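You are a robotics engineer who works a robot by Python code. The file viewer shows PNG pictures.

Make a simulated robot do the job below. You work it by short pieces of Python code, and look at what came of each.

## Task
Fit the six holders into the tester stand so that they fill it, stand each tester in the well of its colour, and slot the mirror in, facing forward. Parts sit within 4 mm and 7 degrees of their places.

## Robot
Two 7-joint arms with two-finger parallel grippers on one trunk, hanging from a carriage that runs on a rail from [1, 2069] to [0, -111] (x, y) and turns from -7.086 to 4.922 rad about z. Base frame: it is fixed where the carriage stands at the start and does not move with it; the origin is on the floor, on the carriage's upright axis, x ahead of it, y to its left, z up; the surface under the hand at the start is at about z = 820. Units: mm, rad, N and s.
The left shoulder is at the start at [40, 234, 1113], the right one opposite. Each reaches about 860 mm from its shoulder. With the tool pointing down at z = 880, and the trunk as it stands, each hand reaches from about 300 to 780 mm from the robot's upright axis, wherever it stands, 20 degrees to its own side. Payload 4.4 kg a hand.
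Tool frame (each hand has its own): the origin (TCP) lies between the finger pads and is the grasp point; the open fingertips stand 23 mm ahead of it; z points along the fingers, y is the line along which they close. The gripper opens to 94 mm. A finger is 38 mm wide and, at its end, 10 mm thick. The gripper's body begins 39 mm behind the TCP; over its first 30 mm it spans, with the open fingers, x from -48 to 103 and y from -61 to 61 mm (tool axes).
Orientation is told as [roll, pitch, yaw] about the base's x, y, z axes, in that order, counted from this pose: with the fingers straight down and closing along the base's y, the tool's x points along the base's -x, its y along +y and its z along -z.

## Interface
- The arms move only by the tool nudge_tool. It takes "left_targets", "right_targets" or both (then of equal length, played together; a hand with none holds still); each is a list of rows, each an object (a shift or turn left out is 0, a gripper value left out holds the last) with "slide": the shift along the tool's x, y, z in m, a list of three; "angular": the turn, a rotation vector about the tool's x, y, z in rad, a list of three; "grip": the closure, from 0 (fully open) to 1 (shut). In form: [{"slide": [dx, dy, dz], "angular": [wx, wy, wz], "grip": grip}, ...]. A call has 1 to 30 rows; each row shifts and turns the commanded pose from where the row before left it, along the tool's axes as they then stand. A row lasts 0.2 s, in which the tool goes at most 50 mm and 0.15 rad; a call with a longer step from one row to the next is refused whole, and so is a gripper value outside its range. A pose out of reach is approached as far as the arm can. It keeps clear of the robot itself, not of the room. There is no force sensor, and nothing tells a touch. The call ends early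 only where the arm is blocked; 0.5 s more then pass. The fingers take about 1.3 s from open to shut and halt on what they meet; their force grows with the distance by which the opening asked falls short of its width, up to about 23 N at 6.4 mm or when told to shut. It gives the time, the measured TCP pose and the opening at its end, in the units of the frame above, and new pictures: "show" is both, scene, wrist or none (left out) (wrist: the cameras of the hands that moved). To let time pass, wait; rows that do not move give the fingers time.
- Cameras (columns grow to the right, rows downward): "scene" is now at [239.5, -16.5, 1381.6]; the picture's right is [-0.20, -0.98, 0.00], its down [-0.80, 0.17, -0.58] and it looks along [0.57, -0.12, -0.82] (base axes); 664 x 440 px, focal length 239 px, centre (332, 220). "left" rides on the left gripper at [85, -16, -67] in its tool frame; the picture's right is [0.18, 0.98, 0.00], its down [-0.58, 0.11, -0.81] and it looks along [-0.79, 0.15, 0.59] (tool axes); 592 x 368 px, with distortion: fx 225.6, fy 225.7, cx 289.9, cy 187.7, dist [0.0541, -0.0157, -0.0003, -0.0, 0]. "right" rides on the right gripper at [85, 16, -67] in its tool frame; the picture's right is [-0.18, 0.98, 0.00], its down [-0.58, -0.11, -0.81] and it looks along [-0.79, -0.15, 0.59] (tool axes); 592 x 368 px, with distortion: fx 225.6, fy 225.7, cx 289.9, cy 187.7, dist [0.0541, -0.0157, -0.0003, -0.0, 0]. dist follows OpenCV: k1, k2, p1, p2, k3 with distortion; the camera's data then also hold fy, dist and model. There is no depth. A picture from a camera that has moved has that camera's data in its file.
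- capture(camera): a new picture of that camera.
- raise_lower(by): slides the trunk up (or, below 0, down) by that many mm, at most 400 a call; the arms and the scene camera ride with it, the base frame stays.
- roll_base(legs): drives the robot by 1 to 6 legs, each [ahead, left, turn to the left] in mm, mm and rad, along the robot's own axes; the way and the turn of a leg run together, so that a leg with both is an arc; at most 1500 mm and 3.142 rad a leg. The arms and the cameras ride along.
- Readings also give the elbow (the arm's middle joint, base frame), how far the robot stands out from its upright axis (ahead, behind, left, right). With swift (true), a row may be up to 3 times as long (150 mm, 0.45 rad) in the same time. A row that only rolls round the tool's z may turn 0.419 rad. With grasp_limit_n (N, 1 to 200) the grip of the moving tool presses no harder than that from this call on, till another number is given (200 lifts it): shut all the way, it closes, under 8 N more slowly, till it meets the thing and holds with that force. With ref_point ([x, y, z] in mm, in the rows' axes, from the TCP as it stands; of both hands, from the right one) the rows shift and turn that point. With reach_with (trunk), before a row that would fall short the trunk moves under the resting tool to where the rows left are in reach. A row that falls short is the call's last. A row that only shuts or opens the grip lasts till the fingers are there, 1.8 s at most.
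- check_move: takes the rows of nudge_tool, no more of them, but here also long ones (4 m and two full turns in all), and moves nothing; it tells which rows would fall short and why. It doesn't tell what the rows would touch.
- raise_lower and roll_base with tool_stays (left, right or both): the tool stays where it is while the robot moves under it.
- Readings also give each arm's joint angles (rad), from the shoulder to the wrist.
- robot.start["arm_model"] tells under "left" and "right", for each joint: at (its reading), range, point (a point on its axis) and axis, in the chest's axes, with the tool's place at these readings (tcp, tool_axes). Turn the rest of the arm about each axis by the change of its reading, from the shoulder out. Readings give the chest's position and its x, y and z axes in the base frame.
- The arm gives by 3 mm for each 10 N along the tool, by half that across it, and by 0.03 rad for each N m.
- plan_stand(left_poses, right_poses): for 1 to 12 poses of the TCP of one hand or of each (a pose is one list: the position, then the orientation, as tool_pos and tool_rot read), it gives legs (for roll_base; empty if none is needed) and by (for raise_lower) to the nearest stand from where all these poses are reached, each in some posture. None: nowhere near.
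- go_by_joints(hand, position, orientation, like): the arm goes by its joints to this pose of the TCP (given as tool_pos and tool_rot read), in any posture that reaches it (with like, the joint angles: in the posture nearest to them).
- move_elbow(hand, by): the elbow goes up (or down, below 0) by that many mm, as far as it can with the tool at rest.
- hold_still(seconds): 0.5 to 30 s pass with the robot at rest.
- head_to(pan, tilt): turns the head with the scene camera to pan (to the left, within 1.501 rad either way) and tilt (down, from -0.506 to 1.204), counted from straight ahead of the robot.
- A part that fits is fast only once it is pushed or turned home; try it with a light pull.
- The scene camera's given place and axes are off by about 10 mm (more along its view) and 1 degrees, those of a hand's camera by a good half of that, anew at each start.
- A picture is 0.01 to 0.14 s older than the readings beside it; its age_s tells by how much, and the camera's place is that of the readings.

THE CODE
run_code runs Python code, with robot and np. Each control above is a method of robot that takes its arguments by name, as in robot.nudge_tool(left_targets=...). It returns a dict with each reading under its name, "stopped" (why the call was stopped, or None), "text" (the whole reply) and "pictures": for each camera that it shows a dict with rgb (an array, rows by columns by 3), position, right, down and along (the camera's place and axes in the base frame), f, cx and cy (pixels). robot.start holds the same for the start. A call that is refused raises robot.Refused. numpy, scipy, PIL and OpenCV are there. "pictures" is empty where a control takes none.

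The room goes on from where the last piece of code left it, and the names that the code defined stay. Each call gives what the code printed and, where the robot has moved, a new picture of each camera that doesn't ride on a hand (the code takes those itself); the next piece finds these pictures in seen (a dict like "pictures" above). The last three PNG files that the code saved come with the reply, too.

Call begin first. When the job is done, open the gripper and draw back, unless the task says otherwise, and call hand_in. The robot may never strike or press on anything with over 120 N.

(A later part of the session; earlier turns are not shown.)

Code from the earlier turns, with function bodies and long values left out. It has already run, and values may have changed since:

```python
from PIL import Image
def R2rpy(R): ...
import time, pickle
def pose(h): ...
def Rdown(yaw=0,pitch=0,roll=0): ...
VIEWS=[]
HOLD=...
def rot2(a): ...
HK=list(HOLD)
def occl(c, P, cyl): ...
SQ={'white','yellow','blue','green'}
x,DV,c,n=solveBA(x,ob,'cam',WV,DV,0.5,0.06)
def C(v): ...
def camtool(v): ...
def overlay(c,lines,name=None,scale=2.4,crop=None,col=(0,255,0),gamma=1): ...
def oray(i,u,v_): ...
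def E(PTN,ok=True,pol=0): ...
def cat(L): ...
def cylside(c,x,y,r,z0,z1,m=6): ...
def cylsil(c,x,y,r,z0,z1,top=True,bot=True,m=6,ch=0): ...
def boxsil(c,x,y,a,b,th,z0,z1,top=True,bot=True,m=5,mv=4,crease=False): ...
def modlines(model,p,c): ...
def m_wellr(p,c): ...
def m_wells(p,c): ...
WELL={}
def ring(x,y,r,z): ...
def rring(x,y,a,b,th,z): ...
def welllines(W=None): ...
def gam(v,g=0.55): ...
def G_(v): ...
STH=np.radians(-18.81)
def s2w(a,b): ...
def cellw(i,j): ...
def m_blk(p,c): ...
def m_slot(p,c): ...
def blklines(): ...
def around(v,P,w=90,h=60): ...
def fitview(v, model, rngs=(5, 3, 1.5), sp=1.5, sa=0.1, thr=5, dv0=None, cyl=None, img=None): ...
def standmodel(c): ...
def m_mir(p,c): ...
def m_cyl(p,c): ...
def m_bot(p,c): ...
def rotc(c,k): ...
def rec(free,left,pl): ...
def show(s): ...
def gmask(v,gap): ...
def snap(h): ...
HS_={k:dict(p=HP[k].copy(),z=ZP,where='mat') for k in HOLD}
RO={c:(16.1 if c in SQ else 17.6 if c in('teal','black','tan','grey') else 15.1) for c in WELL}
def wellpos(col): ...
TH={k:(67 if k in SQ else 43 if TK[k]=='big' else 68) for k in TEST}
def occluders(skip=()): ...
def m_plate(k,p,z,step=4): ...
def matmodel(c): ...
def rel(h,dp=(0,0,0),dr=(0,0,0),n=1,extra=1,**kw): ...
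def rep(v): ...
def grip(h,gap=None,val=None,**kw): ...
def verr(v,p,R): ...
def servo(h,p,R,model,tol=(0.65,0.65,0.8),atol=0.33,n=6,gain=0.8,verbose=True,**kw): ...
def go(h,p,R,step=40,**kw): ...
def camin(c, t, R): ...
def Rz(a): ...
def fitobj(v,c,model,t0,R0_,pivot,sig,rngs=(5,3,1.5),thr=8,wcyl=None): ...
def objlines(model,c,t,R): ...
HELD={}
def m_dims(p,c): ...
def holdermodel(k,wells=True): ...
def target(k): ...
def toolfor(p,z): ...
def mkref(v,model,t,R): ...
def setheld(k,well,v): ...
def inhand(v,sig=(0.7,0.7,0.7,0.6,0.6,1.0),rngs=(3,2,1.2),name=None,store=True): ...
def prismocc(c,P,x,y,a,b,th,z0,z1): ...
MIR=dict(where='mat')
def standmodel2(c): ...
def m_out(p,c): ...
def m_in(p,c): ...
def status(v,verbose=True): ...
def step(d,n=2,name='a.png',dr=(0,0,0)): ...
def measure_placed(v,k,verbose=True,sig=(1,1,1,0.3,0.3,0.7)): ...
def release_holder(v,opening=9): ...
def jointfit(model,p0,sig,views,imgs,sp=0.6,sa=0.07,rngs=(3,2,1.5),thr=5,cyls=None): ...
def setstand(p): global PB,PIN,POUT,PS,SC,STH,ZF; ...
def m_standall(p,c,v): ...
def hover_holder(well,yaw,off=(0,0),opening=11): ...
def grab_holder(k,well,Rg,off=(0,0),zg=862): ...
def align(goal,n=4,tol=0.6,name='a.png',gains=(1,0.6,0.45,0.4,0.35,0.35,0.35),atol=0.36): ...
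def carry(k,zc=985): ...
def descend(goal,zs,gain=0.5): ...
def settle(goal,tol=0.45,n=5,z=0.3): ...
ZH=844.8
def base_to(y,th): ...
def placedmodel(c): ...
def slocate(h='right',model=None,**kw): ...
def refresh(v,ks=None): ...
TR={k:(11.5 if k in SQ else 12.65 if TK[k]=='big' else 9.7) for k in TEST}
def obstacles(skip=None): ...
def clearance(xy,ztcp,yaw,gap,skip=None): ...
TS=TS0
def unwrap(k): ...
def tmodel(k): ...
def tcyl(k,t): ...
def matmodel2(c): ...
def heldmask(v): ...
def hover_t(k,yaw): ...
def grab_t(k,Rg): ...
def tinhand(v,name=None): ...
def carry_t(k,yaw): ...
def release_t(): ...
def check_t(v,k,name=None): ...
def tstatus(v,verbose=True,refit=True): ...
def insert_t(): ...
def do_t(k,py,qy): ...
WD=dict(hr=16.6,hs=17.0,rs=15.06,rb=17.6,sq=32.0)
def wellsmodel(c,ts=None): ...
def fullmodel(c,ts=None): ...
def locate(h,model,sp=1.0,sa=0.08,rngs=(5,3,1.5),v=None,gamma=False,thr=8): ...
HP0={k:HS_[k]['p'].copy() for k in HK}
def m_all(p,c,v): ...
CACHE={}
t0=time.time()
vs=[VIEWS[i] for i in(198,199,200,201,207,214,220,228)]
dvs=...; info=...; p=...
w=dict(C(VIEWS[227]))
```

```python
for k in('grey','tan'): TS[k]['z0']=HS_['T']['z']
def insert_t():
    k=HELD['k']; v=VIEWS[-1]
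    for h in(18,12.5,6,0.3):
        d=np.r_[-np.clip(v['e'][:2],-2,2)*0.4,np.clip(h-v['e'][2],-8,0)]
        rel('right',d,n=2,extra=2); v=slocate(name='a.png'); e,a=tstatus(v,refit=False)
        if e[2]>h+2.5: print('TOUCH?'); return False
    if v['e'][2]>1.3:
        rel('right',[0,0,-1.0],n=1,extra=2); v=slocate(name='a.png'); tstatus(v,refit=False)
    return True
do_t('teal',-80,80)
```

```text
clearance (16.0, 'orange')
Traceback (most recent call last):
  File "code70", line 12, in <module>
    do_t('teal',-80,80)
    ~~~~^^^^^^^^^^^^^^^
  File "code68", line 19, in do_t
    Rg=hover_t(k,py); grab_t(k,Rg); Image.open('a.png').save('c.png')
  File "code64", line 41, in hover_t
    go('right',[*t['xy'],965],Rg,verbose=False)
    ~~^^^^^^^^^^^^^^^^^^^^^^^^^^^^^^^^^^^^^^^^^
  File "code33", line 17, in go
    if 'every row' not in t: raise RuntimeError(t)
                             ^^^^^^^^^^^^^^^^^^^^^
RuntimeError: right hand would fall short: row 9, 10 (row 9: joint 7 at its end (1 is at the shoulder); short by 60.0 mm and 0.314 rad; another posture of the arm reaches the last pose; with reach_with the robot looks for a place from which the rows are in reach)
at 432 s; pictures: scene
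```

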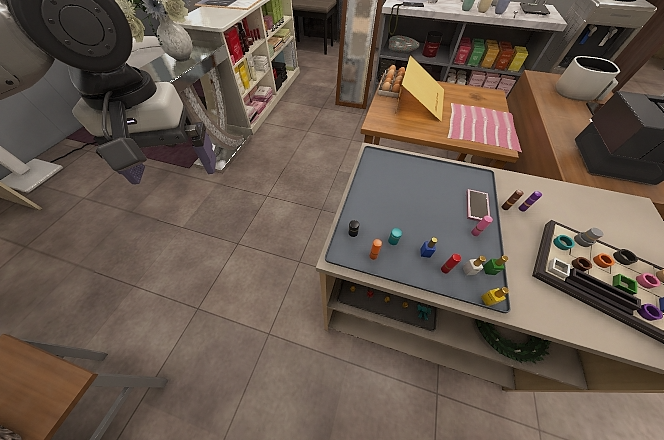

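```python
_go=go
def go(h,p,R,step=40,**kw):
    p0,Ra=pose(h); y0=R2rpy(Ra)[2]; y1=R2rpy(R)[2]
    if abs(y1-y0)>np.radians(150): _go(h,(p0+np.array(p,float))/2,Rdown(np.degrees(y0+y1)/2),step,**kw)
    _go(h,p,R,step,**kw)
do_t('teal',-70,90)
```

```text
clearance (16.0, 'orange')
servo 1 at [580.4  35.5 927.3] err [ 0.09 -0.64  1.25] [0.09 0.31 0.22] {'n': 93, 'med': 0.23, 'inl': 0.94, 'sd': array([0.17, 0.13, 0.18])}
[1.23, 0.838, -1.168, 1.815, 1.389, -1.763, 2.648]
servo 1 at [580.6  35.8 868.6] err [ 0.29 -0.36 -0.38] [0.12 0.23 0.32] {'n': 75, 'med': 0.39, 'inl': 0.81, 'sd': array([0.14, 0.1 , 0.09])}
gap 24.6 24.6 lifted {'n': 16, 'med': 0.15, 'inl': 1.0, 'd': array([-0.52,  0.14, -0.  ,  0.07,  0.21, -0.  ]), 'sd': array([0.23, 0.27, 0.2 , 0.43, 0.44, 0.01])}
base in hand [ 0.68 -0.73 44.63] axis [0.05 0.  ]
clearance (5.0, 'wteal')
234 teal off [-1.12 -1.56 37.76] rot [0.23 0.27 0.  ] ('| hand', array([ 0.67, -0.43, 44.73]), 16, 1.0) | dv [-0.6  1.2 -0. ] 128 0.98
235 teal off [-0.45 -0.36 24.58] rot [0.16 0.16 0.  ] ('| hand', array([ 0.71, -0.43, 44.7 ]), 17, 0.88) | dv [ 0.9  0.  -0.5] 113 0.93
236 teal off [ 0.82  1.25 18.18] rot [0.19 0.19 0.  ]  | dv [0.7 1.  0. ] 111 0.95
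237 teal off [ 0.51  0.09 12.25] rot [0.21 0.14 0.  ]  | dv [-0.4  0.6  0.5] 108 0.83
238 teal off [-0.17 -0.07  6.32] rot [0.21 0.09 0.  ]  | dv [-0.3 -0.4 -0. ] 108 0.83
239 teal off [ 0.77 -0.35  1.56] rot [0.11 0.07 0.  ]  | dv [-0.6 -1.   0.3] 96 0.88
240 teal off [ 0.79 -0.37  1.53] rot [0.08 0.08 0.  ]  | dv [-0.6 -0.9  0.3] 100 0.83
   teal in well: {'n': 24, 'med': 0.27, 'inl': 0.62, 'd': array([-0.21,  0.5 ,  0.38,  0.31, -0.  , -0.  ]), 'sd': array([0.59, 0.33, 0.71, 0.52, 0.66, 0.01])}
at 465 s; pictures: scene, c.png, a.png, b.png
```

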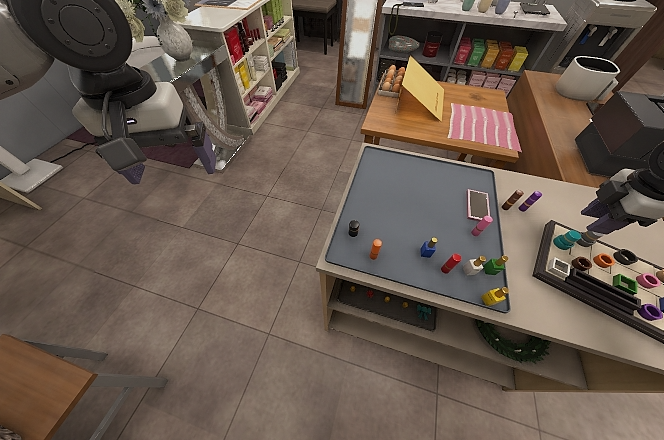

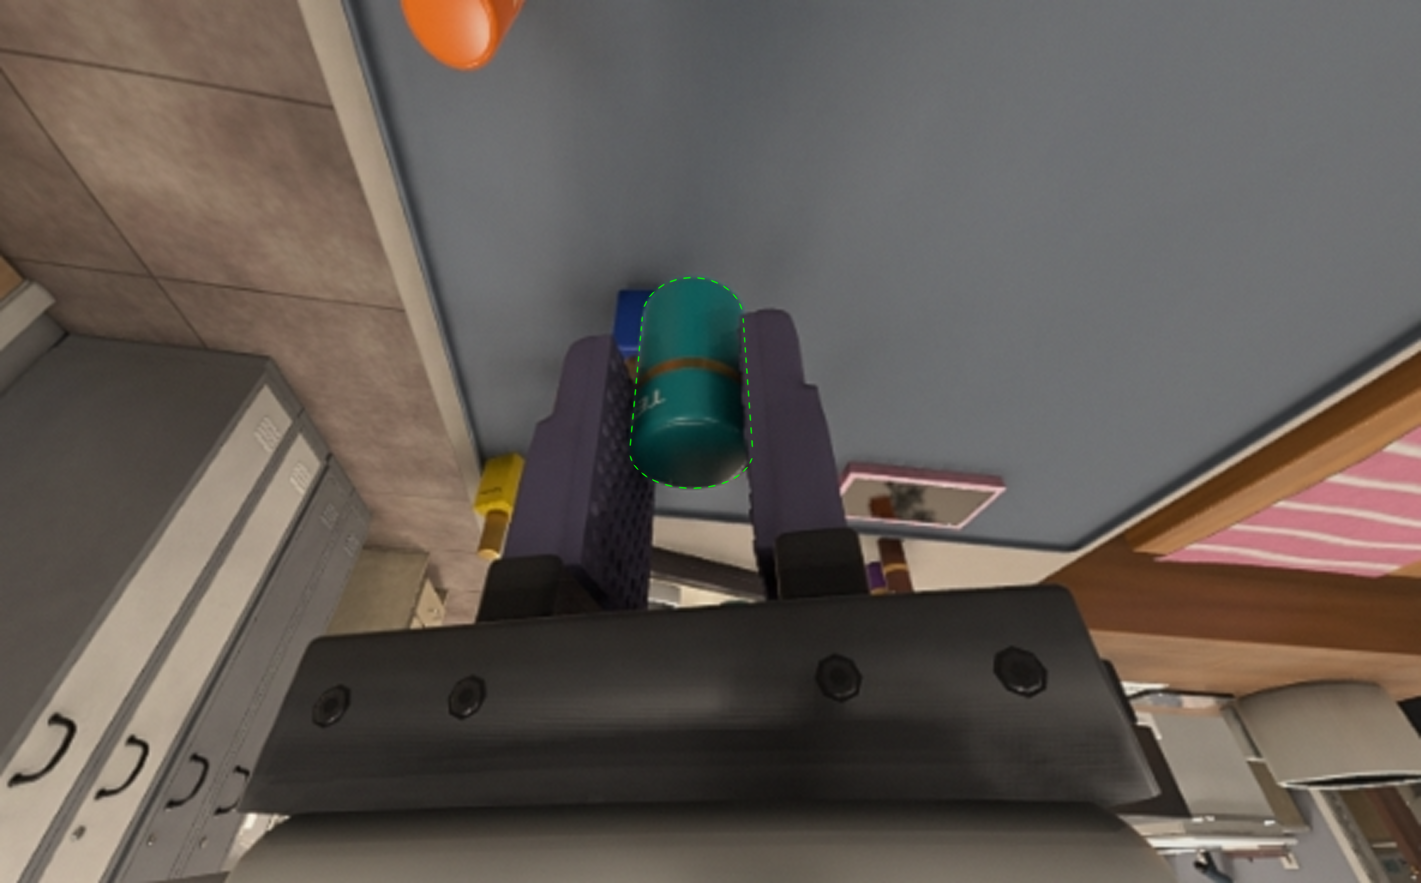

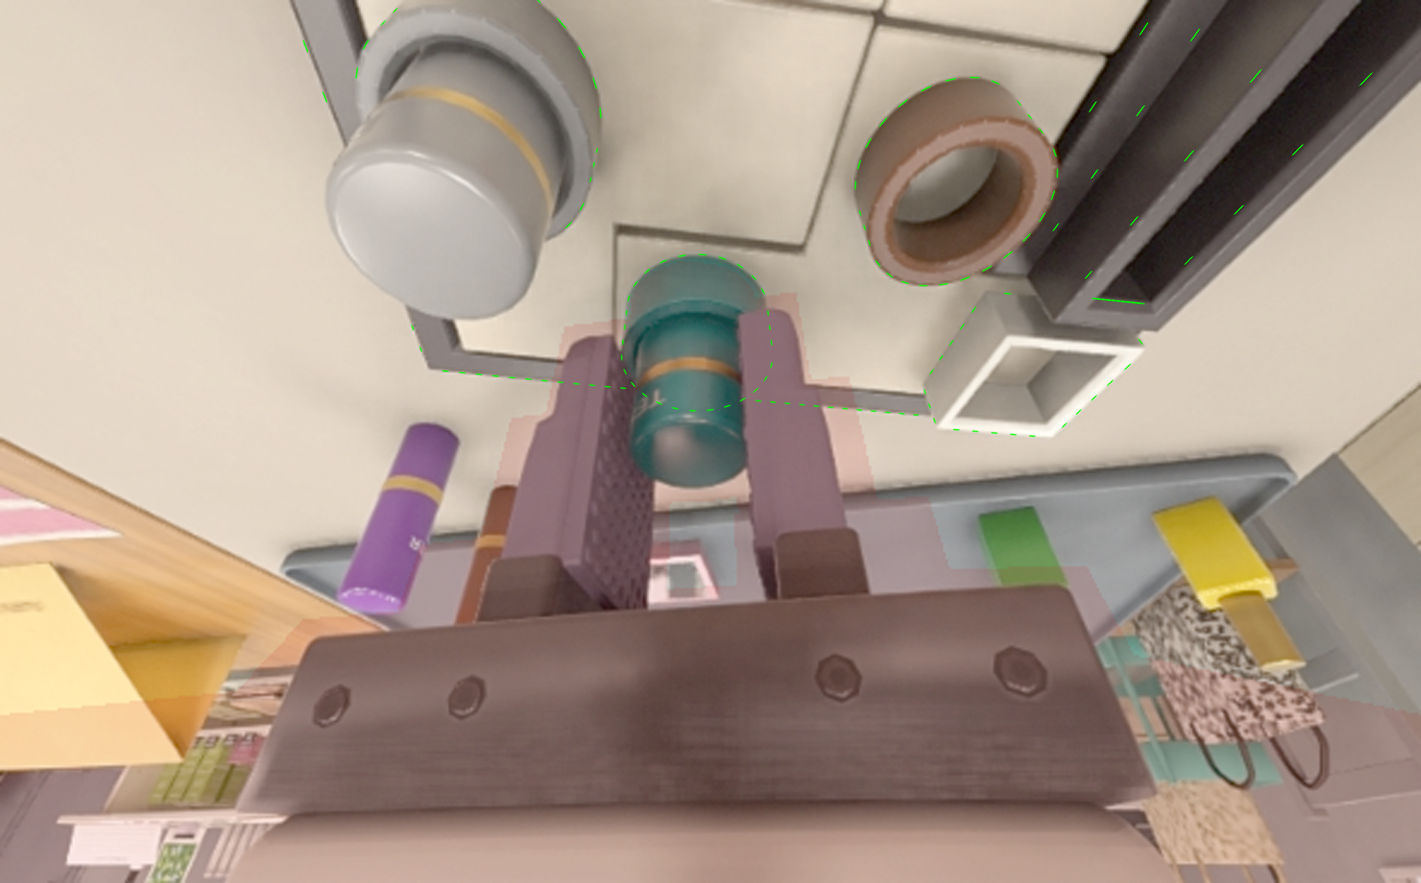

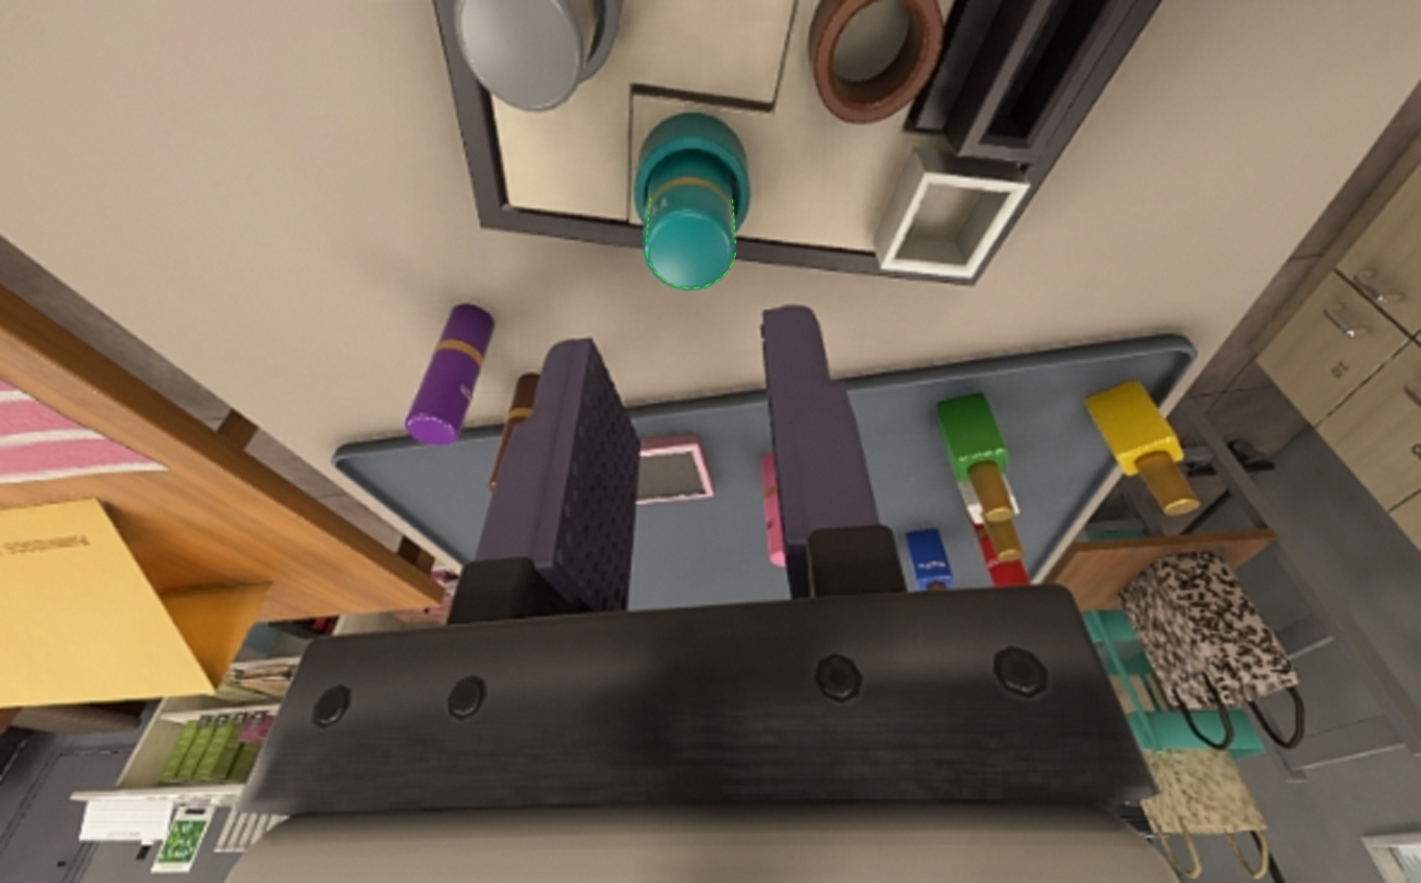

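```python
def insert_t():
    k=HELD['k']; v=VIEWS[-1]
    for h in(18,12.5,6.5,1.0):
        d=np.r_[-np.clip(v['e'][:2],-2,2)*0.4,np.clip(h-v['e'][2],-8,0)]
        rel('right',d,n=2,extra=2); v=slocate(name='a.png'); e,a=tstatus(v,refit=False)
        if e[2]>h+2.5: print('TOUCH?'); return False
    if v['e'][2]>2.0:
        rel('right',[0,0,-1.0],n=1,extra=2); v=slocate(name='a.png'); tstatus(v,refit=False)
    return True
Rg=hover_t('black',-60)
overlay(C(VIEWS[-1]),[],'b.png',6,(230,30,350,150),gamma=0.5);
```

```text
clearance (17.6, 'orange')
servo 1 at [574.  144.  925.5] err [ 0.61  0.82 -0.55] [-0.31  0.27  0.25] {'n': 77, 'med': 0.1, 'inl': 0.97, 'sd': array([0.22, 0.21, 0.24])}
[1.339, 0.569, -1.293, 1.595, 1.381, -1.728, 2.541]
at 473 s; pictures: scene, a.png, b.png
```

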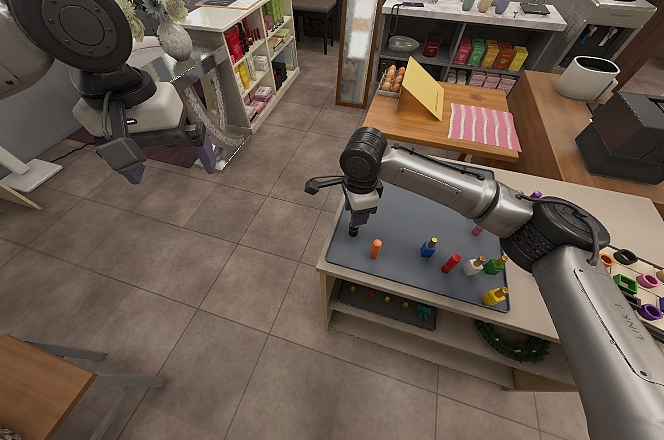

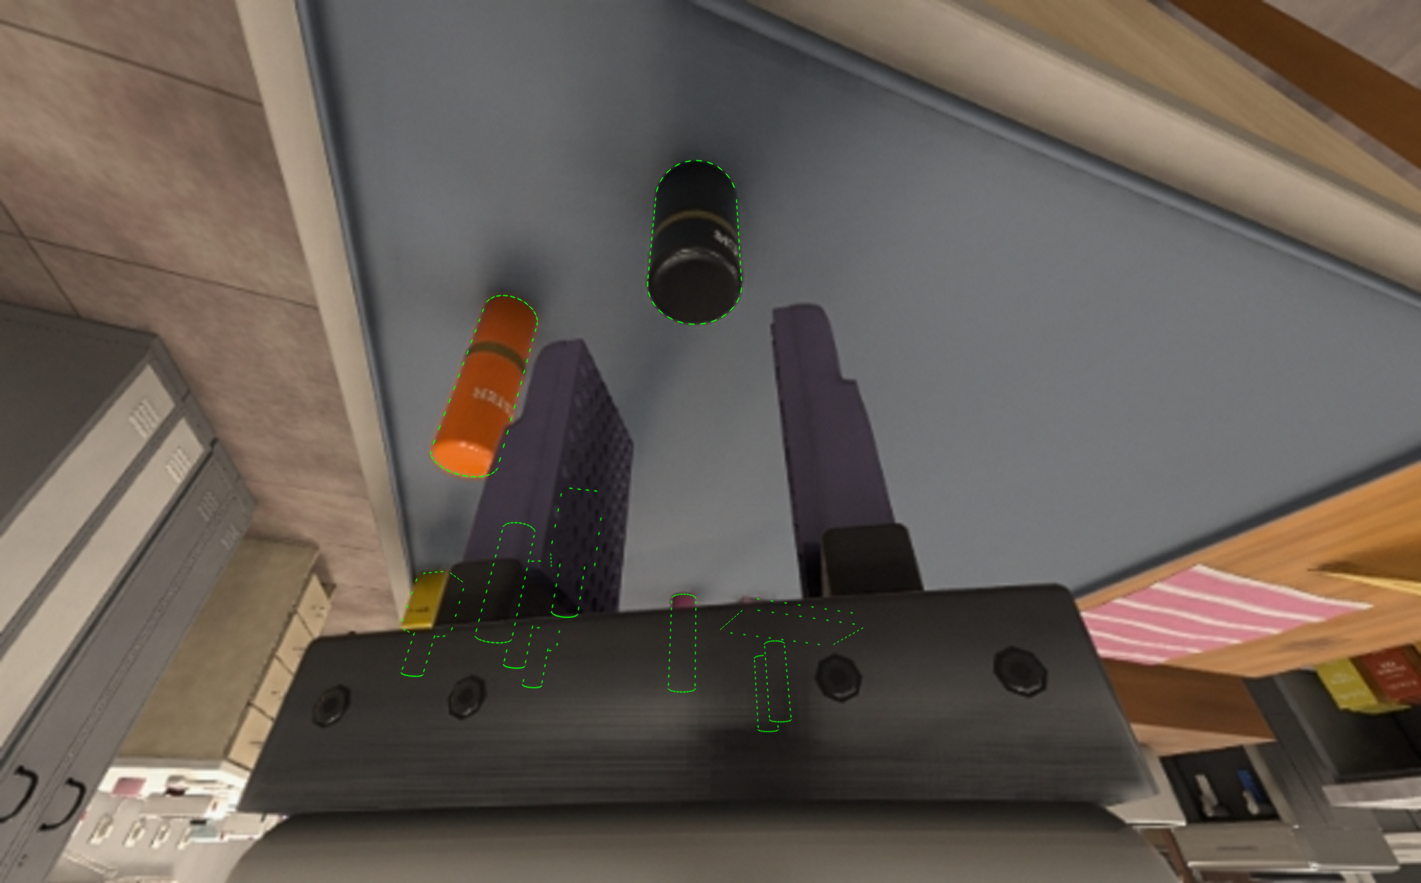

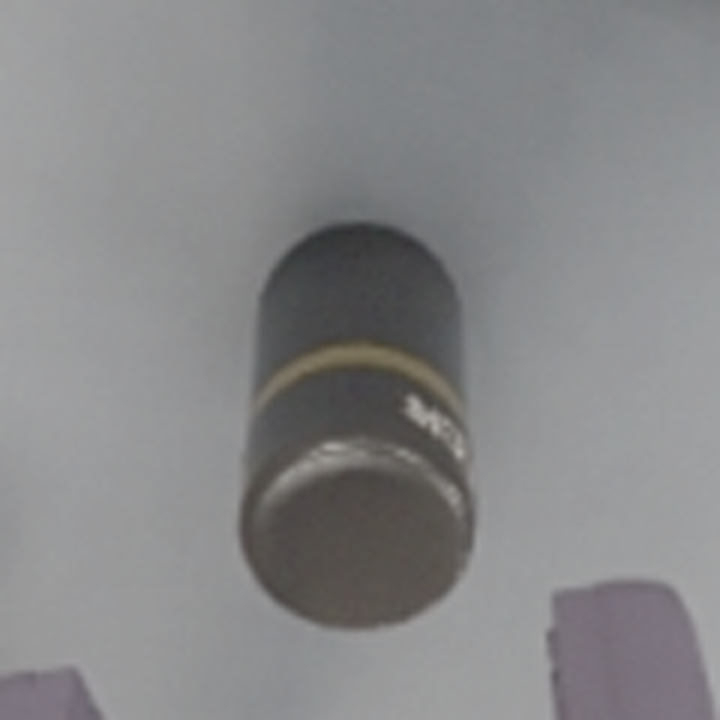

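```python
grab_t('black',Rg); Image.open('a.png').save('c.png')
v=carry_t('black',-106)
if np.abs(v['e'][:2]).max()<1.3 and insert_t(): release_t()
```

```text
servo 0 at [572.8 142.5 869. ] err [-0.55 -0.71 -0.  ] [-0.43  0.29  0.18] {'n': 57, 'med': 0.15, 'inl': 0.93, 'sd': array([0.19, 0.18, 0.2 ])}
gap 24.9 24.9 lifted {'n': 18, 'med': 0.07, 'inl': 1.0, 'd': array([-0.22,  0.03,  0.04,  0.08,  0.12, -0.  ]), 'sd': array([0.2 , 0.26, 0.19, 0.43, 0.41, 0.01])}
base in hand [ 0.73 -0.41 44.95] axis [-0.35 -0.4 ]
clearance (5.0, 'wblack')
246 black off [ 1.73 -2.01 36.52] rot [ 0.51 -0.51  0.  ] ('| hand', array([ 0.8 , -0.37, 44.95]), 17, 0.88) | dv [-0.3 -1.2  0. ] 181 0.75
247 black off [-1.26  1.04 24.3 ] rot [-0.2  -0.01  0.  ] ('| hand', array([ 0.85, -0.68, 45.03]), 15, 1.0) | dv [-0.7  0.5 -0.8] 170 0.75
248 black off [ 0.04  0.1  23.28] rot [-0.19 -0.05  0.  ] ('| hand', array([ 0.83, -0.62, 45.02]), 16, 1.0) | dv [-0.2 -0.1 -0.1] 169 0.78
249 black off [-1.13 -0.21 17.91] rot [-0.22  0.08  0.  ]  | dv [-0.  -0.6  0.2] 172 0.73
250 black off [-0.19 -0.11 12.89] rot [-0.31  0.01  0.  ]  | dv [-0.4  0.2  1. ] 161 0.72
251 black off [-0.06 -0.12  6.68] rot [-0.22  0.04  0.  ]  | dv [-1.  -0.8  0.5] 156 0.72
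252 black off [ 0.87 -0.05  1.27] rot [-0.24 -0.09  0.  ]  | dv [-0.3 -0.3  0.1] 146 0.75
   black in well: {'n': 26, 'med': 0.2, 'inl': 0.85, 'd': array([0.85, 0.05, 0.55, 0.06, 0.43, 0.  ]), 'sd': array([0.34, 0.56, 0.63, 0.65, 0.53, 0.01])}
at 495 s; pictures: scene, c.png, a.png, b.png
```

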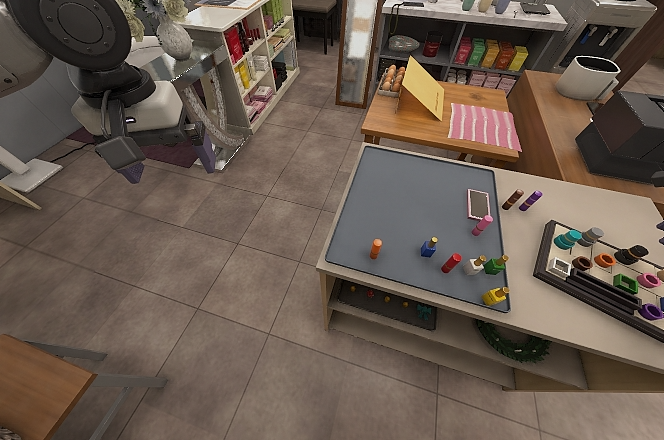

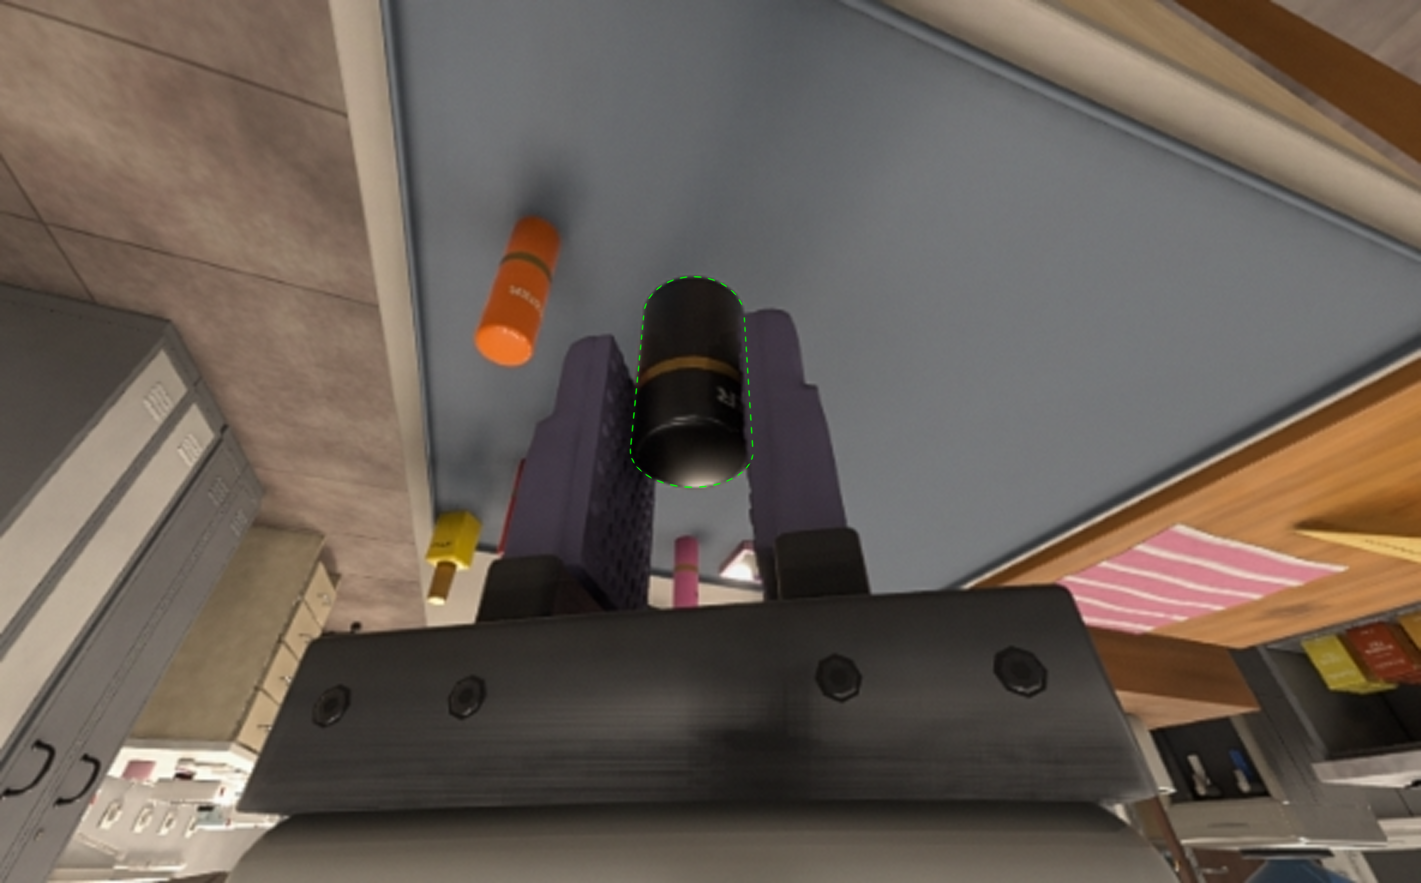

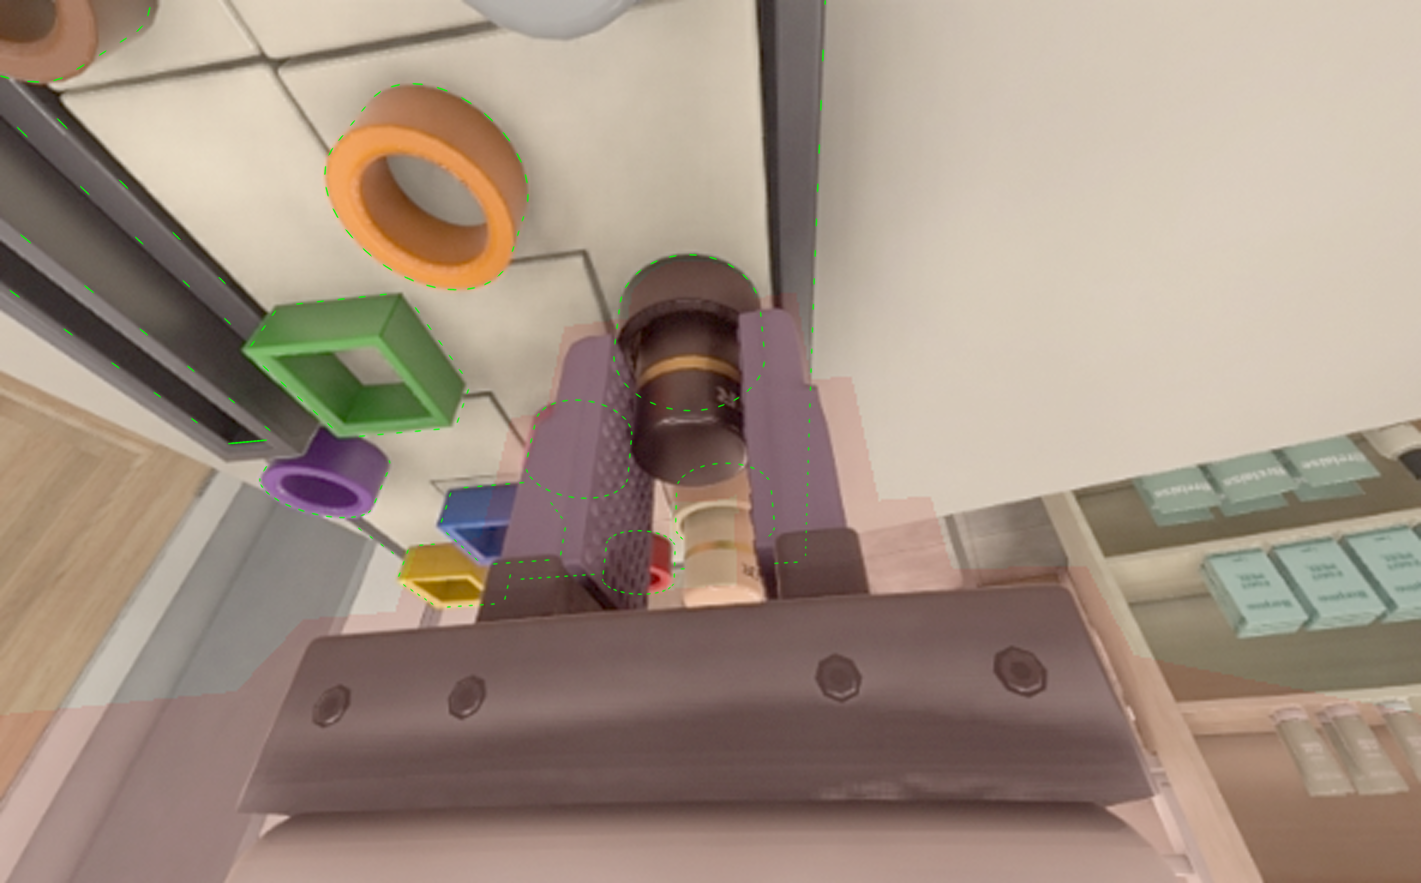

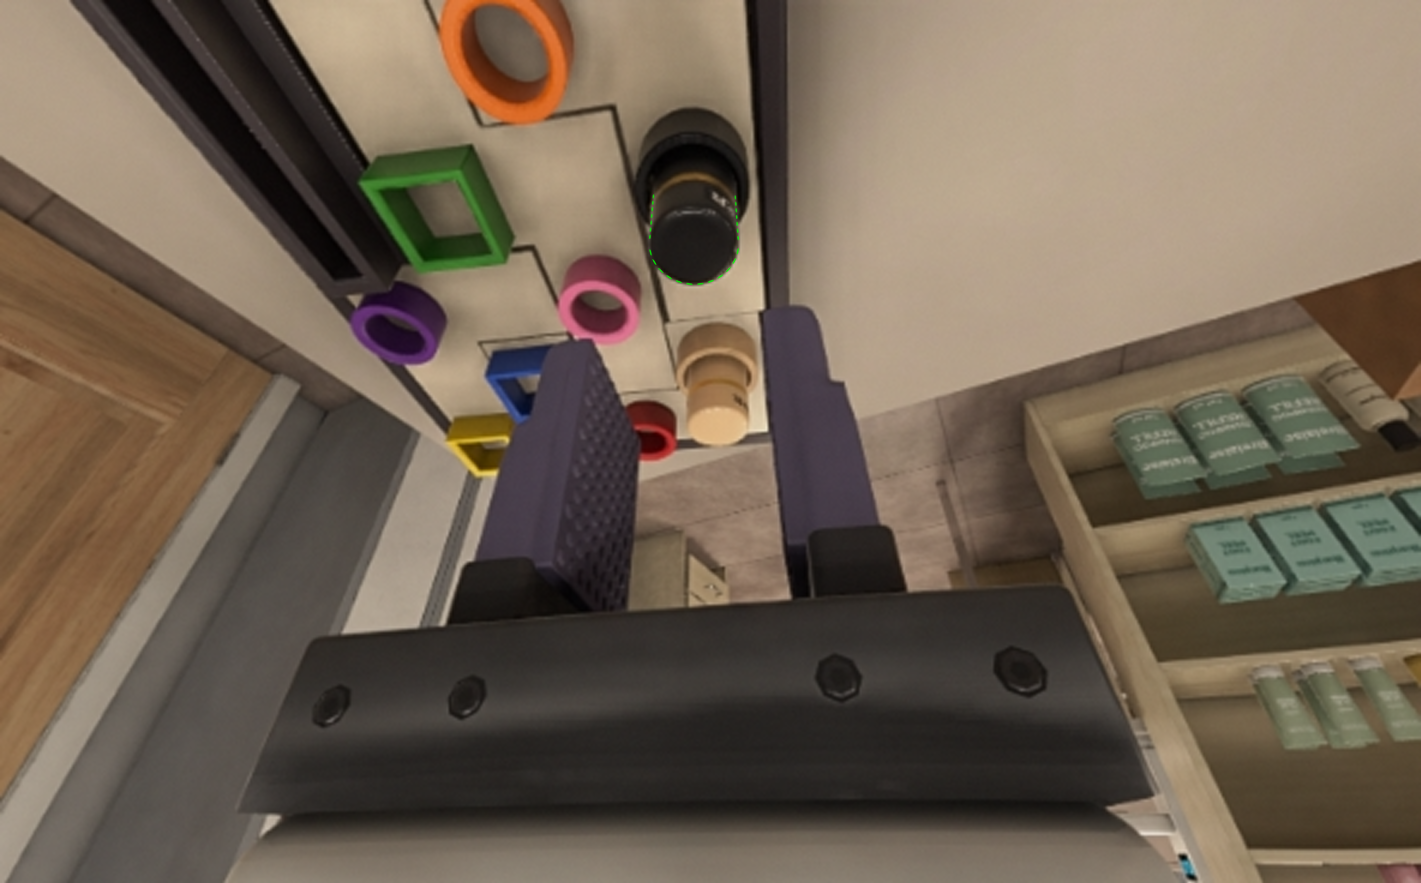

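```python
do_t('yellow',30.6,-108.7)
```

```text
clearance (18.9, 'green')
servo 1 at [ 491.  -194.8  925.7] err [ 0.44 -0.71 -0.26] [0.03 0.11 0.24] {'n': 150, 'med': 0.22, 'inl': 0.91, 'sd': array([0.16, 0.11, 0.19])}
[0.939, 1.581, -1.021, 2.313, 1.522, -1.504, 0.71]
servo 1 at [ 491.3 -194.1  868.6] err [ 0.72 -0.01  0.07] [0.24 0.02 0.26] {'n': 68, 'med': 0.29, 'inl': 0.9, 'sd': array([0.25, 0.09, 0.16])}
gap 23.1 23.1 lifted {'n': 20, 'med': 0.26, 'inl': 0.95, 'd': array([-0.18, -0.53,  0.02,  0.02,  0.04,  0.29]), 'sd': array([0.27, 0.12, 0.18, 0.22, 0.36, 0.84])}
base in hand [ 0.89 -0.72 44.54] axis [-0.14  0.2 ]
clearance (4.5, 'wyellow')
259 yellow off [ 3.8  -1.31 37.04] rot [-0.15 -0.31 -0.13] ('| hand', array([ 0.97, -0.26, 44.58]), 17, 0.94) | dv [-0.9  1.2 -0.3] 91 0.68
260 yellow off [ 0.81 -0.14 24.82] rot [ 0.02 -0.31 -0.27] ('| hand', array([ 0.95, -0.2 , 44.59]), 16, 0.94) | dv [-0.   0.2  0.6] 89 0.76
261 yellow off [-0.7   0.42 22.84] rot [ 0.07 -0.21 -0.3 ] ('| hand', array([ 0.92, -0.28, 44.62]), 17, 0.88) | dv [-1.  -0.   0.8] 94 0.76
262 yellow off [-0.08  0.7  17.  ] rot [-0.05 -0.2  -0.22]  | dv [ 0.3  1.  -0.8] 93 0.75
263 yellow off [-0.35 -0.07 13.29] rot [ 0.19 -0.3  -0.35]  | dv [-1.3 -0.7  0.3] 93 0.72
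264 yellow off [-0.6  -0.43  6.9 ] rot [ 0.09 -0.37 -0.26]  | dv [-0.8 -1.   1.9] 90 0.59
265 yellow off [-0.34  0.3   1.64] rot [ 0.05 -0.41 -0.34]  | dv [ 0.3 -0.5  0.9] 81 0.67
   yellow in well: {'n': 28, 'med': 0.21, 'inl': 0.89, 'd': array([-0.93, -0.23,  0.51,  0.41,  0.05,  1.07]), 'sd': array([0.3 , 0.64, 0.72, 0.52, 0.3 , 0.95])}
at 525 s; pictures: scene, c.png, a.png, b.png
```

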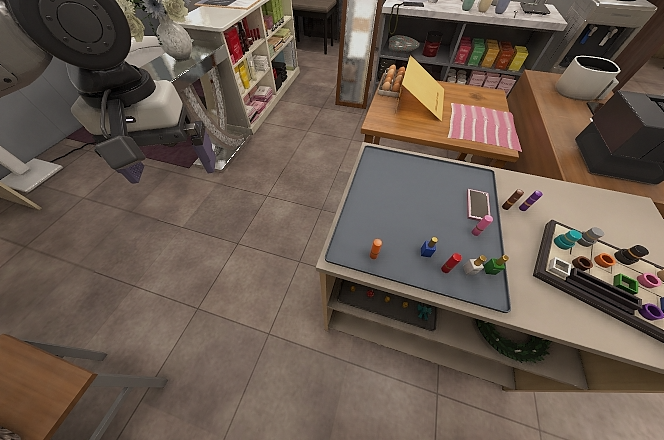

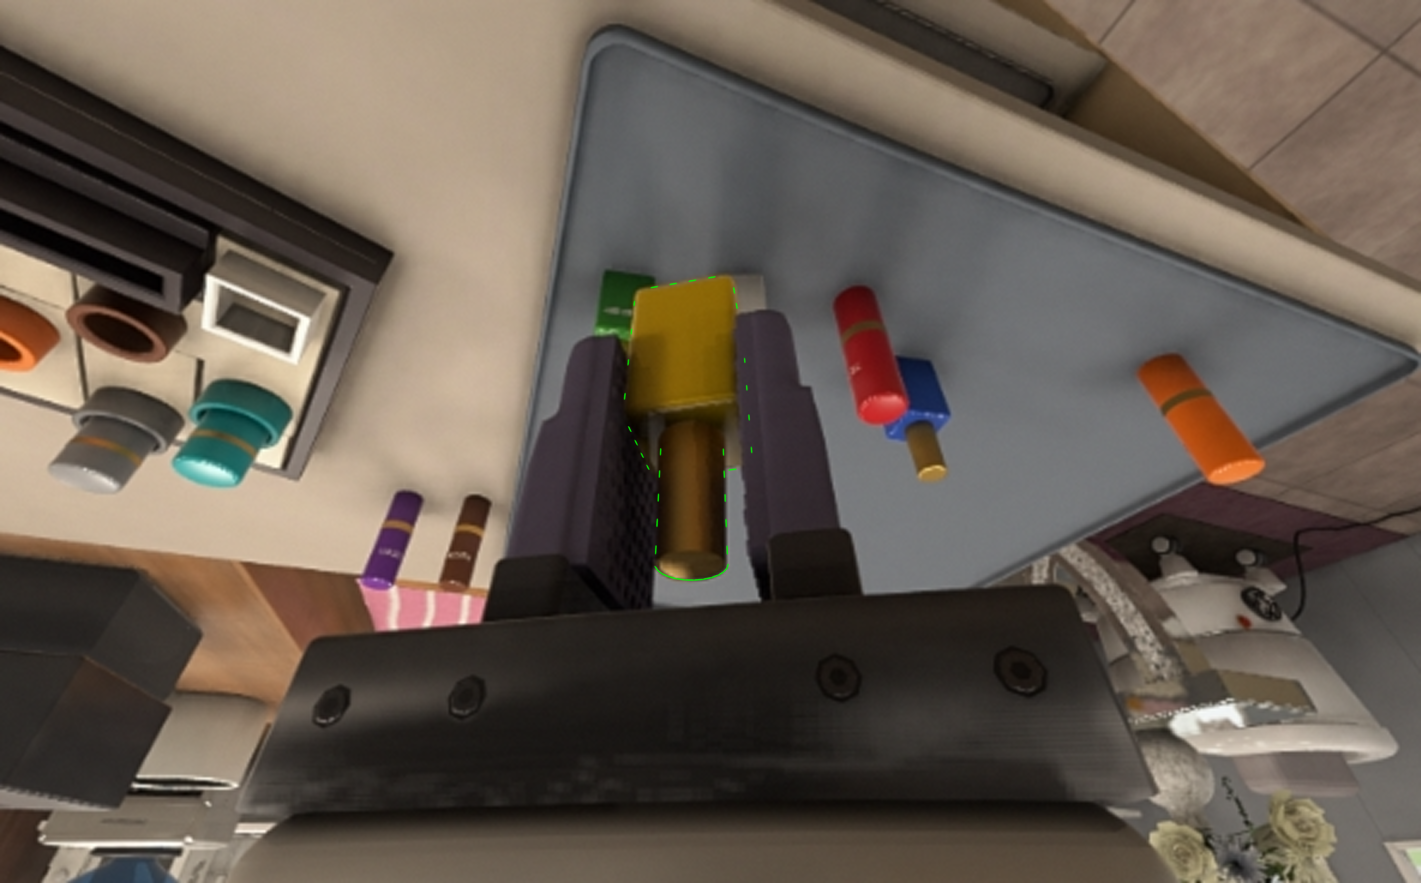

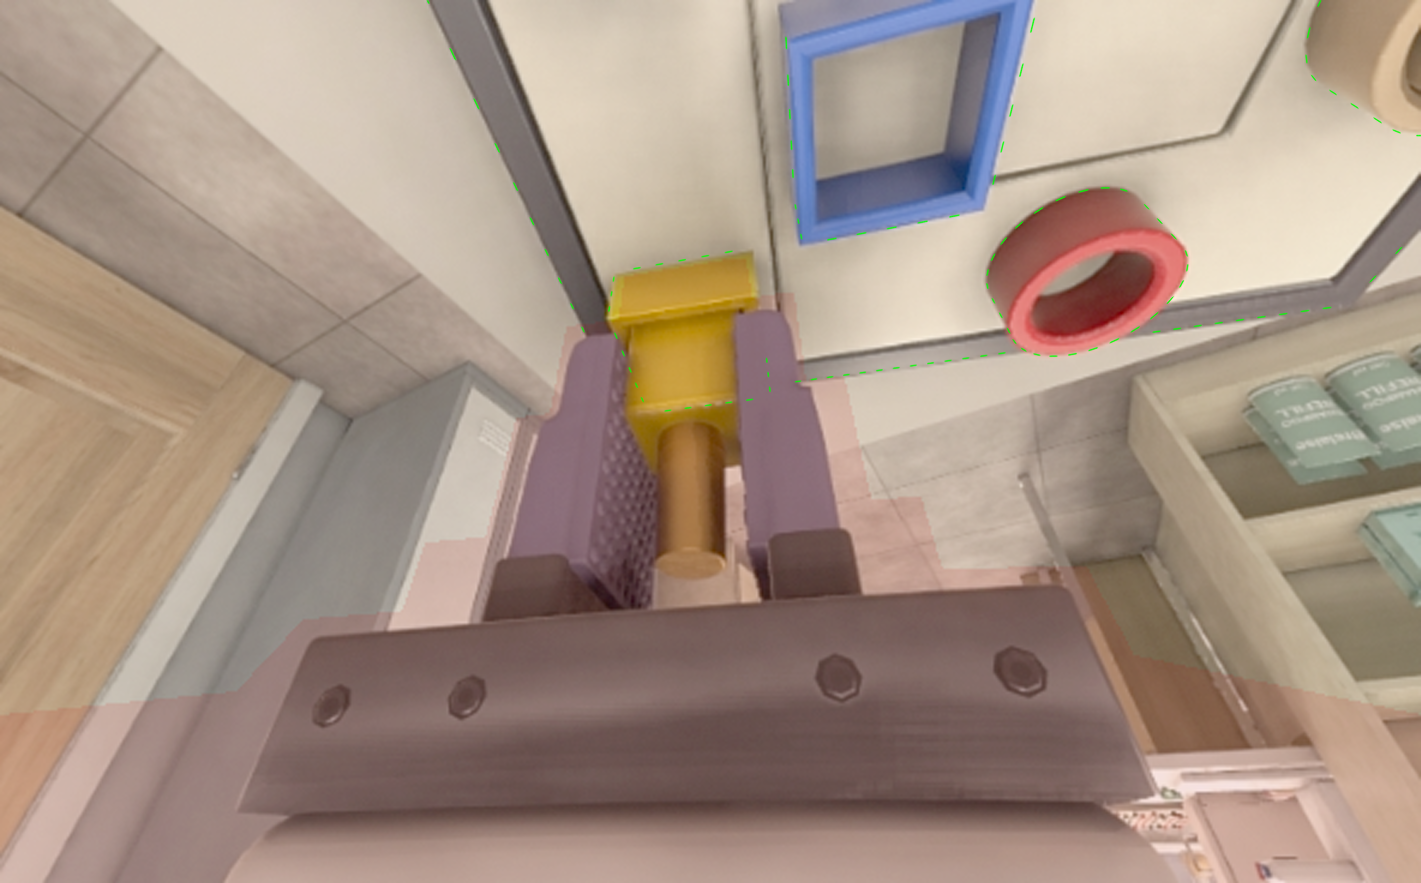

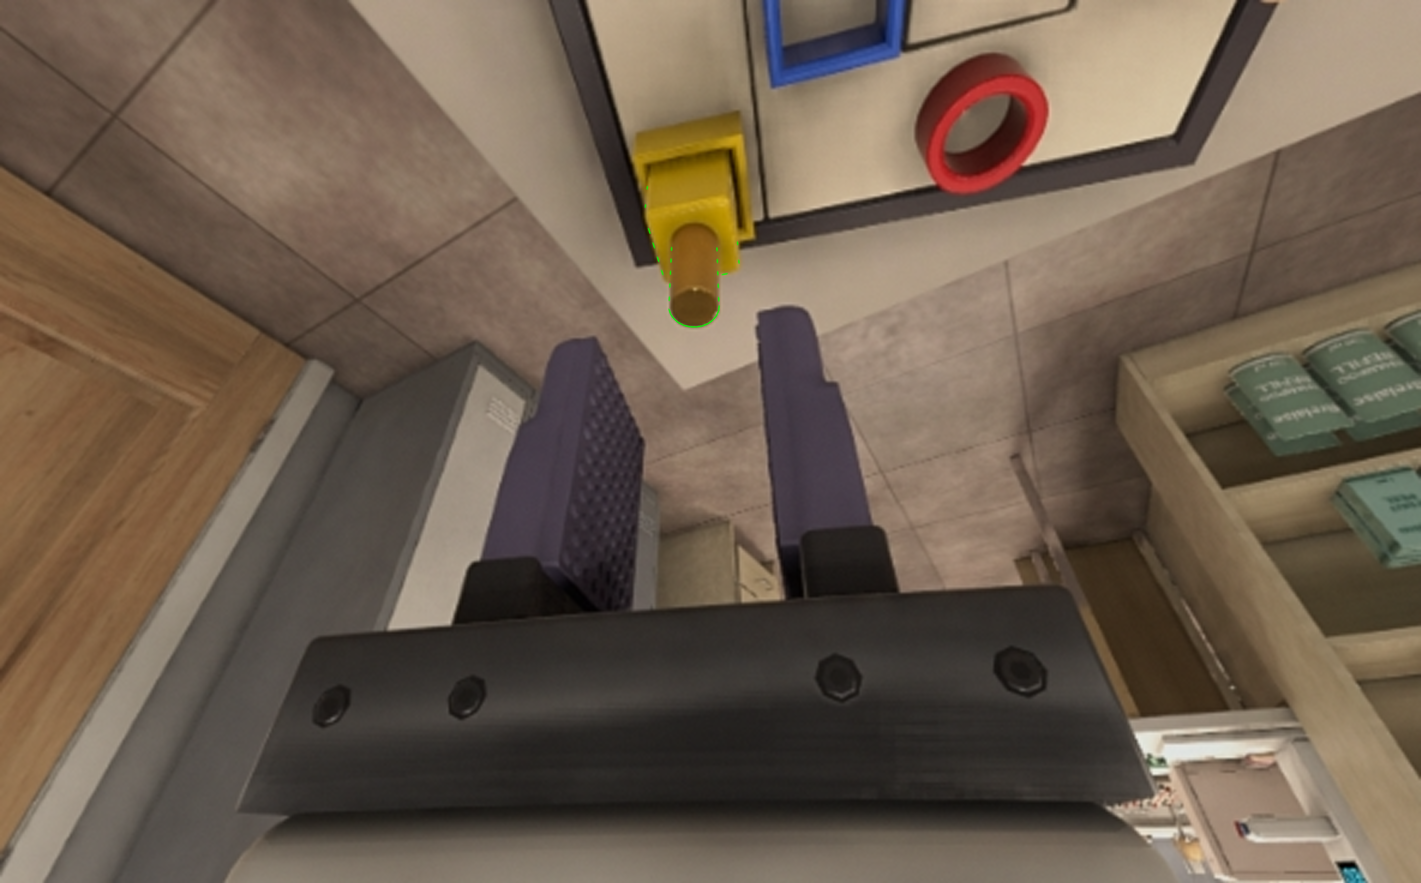

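```python
def refit_holders(vs):
    HPa={k:HS_[k]['p'].copy() for k in HK}; CA={}
    def m(p,c,v):
        for i,k in enumerate(HK): HS_[k]['p']=HPa[k]+np.r_[p[3*i:3*i+2],np.radians(p[3*i+2])]
        key=(v['id'],tuple(c['position'].round(3)))
        if key not in CA: cy=occluders(); CA[key]=[(P,T,N,ok&~occl(c,P,cy),pol) for P,T,N,ok,pol in standmodel2(c)]
        return CA[key]+wellsmodel(c)
    p,dvs,info=jointfit(m,np.zeros(18),[.7,.7,.3]*6,vs,[G_(v) for v in vs],rngs=(3,1.5)); m(p,C(vs[0]),vs[0]); DV.update(dvs)
    print({q:info[q] for q in('n','med','inl')},{i:d[:3].round(1).tolist() for i,d in dvs.items()})
    for k in HK:
        cen=np.mean(HOLD[k]['cells'],0)*42; tg=target(k); q=HS_[k]['p']
        print(k,(rot2(STH).T@(rot2(q[2])@cen+q[:2]-rot2(tg[2])@cen-tg[:2])).round(2),np.degrees((q[2]-tg[2]+np.pi)%(2*np.pi)-np.pi).round(2),end=' | ')
    print()
go('right',[610,-470,975],Rdown(-12,14),verbose=False); v=slocate()
refit_holders([VIEWS[i] for i in(241,246,253,259,266)]+[v])
do_t('green',-79.5,71.0)
```

```text
{'n': 1023, 'med': np.float64(0.126), 'inl': np.float64(0.978)} {241: [1.2, 0.7, 0.2], 246: [-0.1, -0.4, 0.1], 253: [-0.2, 1.9, 0.5], 259: [-0.9, 1.5, -0.3], 266: [-0.1, 1.1, 0.6], 267: [0.5, -0.3, -0.6]}
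T [0.58 0.31] 0.29 | L1 [-0.01 -0.01] 0.31 | L2 [-0.85 -0.09] 0.14 | U [-1.26  0.59] 0.6 | V [-0.78 -0.07] 0.25 | N [-0.42  0.43] -0.44 | 
clearance (15.5, 'red')
servo 1 at [ 568.8 -200.9  925.9] err [ 0.26 -0.07 -0.14] [-0.07  0.07 -0.2 ] {'n': 193, 'med': 0.22, 'inl': 0.85, 'sd': array([0.1 , 0.11, 0.11])}
[0.876, 1.466, -0.909, 2.051, 1.499, -1.578, 2.466]
servo 0 at [ 568.5 -201.3  868.4] err [-0.06 -0.5  -0.12] [-0.09  0.02 -0.14] {'n': 107, 'med': 0.27, 'inl': 0.82, 'sd': array([0.07, 0.09, 0.1 ])}
gap 23.2 23.2 lifted {'n': 19, 'med': 0.14, 'inl': 0.89, 'd': array([-0.32,  0.01,  0.07, -0.03, -0.2 ,  0.09]), 'sd': array([0.12, 0.27, 0.18, 0.36, 0.21, 0.84])}
base in hand [ 0.53 -0.41 44.3 ] axis [-0.05 -0.24]
clearance (4.5, 'wgreen')
272 green off [-1.61 -1.27 38.31] rot [-0.08  0.57  0.39] ('| hand', array([ 1.02, -0.24, 44.13]), 19, 1.0) | dv [ 0.9  0.  -1.2] 168 0.95
273 green off [ 0.94  0.23 23.96] rot [ 0.19  0.51 -0.12] ('| hand', array([ 0.56, -0.29, 44.13]), 14, 0.93) | dv [ 0.6 -0.1  0.6] 158 0.95
274 green off [ 0.16 -0.18 23.58] rot [-0.03 -0.01 -0.19] ('| hand', array([ 0.52, -0.19, 44.22]), 14, 0.93) | dv [ 0.7 -0.3  0.7] 157 0.97
275 green off [-0.55  0.58 17.19] rot [-0.09  0.04 -0.17]  | dv [0.5 0.9 0.6] 156 0.96
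276 green off [ 0.02  0.72 13.5 ] rot [-0.1   0.03 -0.21]  | dv [-0.7 -0.7 -0.5] 157 0.96
277 green off [0.41 0.05 5.79] rot [-0.02  0.02 -0.19]  | dv [ 0.4 -0.6  0.9] 155 0.91
278 green off [-0.63 -0.17  1.2 ] rot [-0.02  0.06 -0.22]  | dv [0.4 0.5 1. ] 154 0.92
   green in well: {'n': 31, 'med': 0.37, 'inl': 0.58, 'd': array([-0.18,  0.1 ,  0.49,  0.44, -0.17,  0.18]), 'sd': array([0.32, 0.66, 0.75, 0.53, 0.31, 1.05])}
at 558 s; pictures: scene, c.png, a.png, b.png
```

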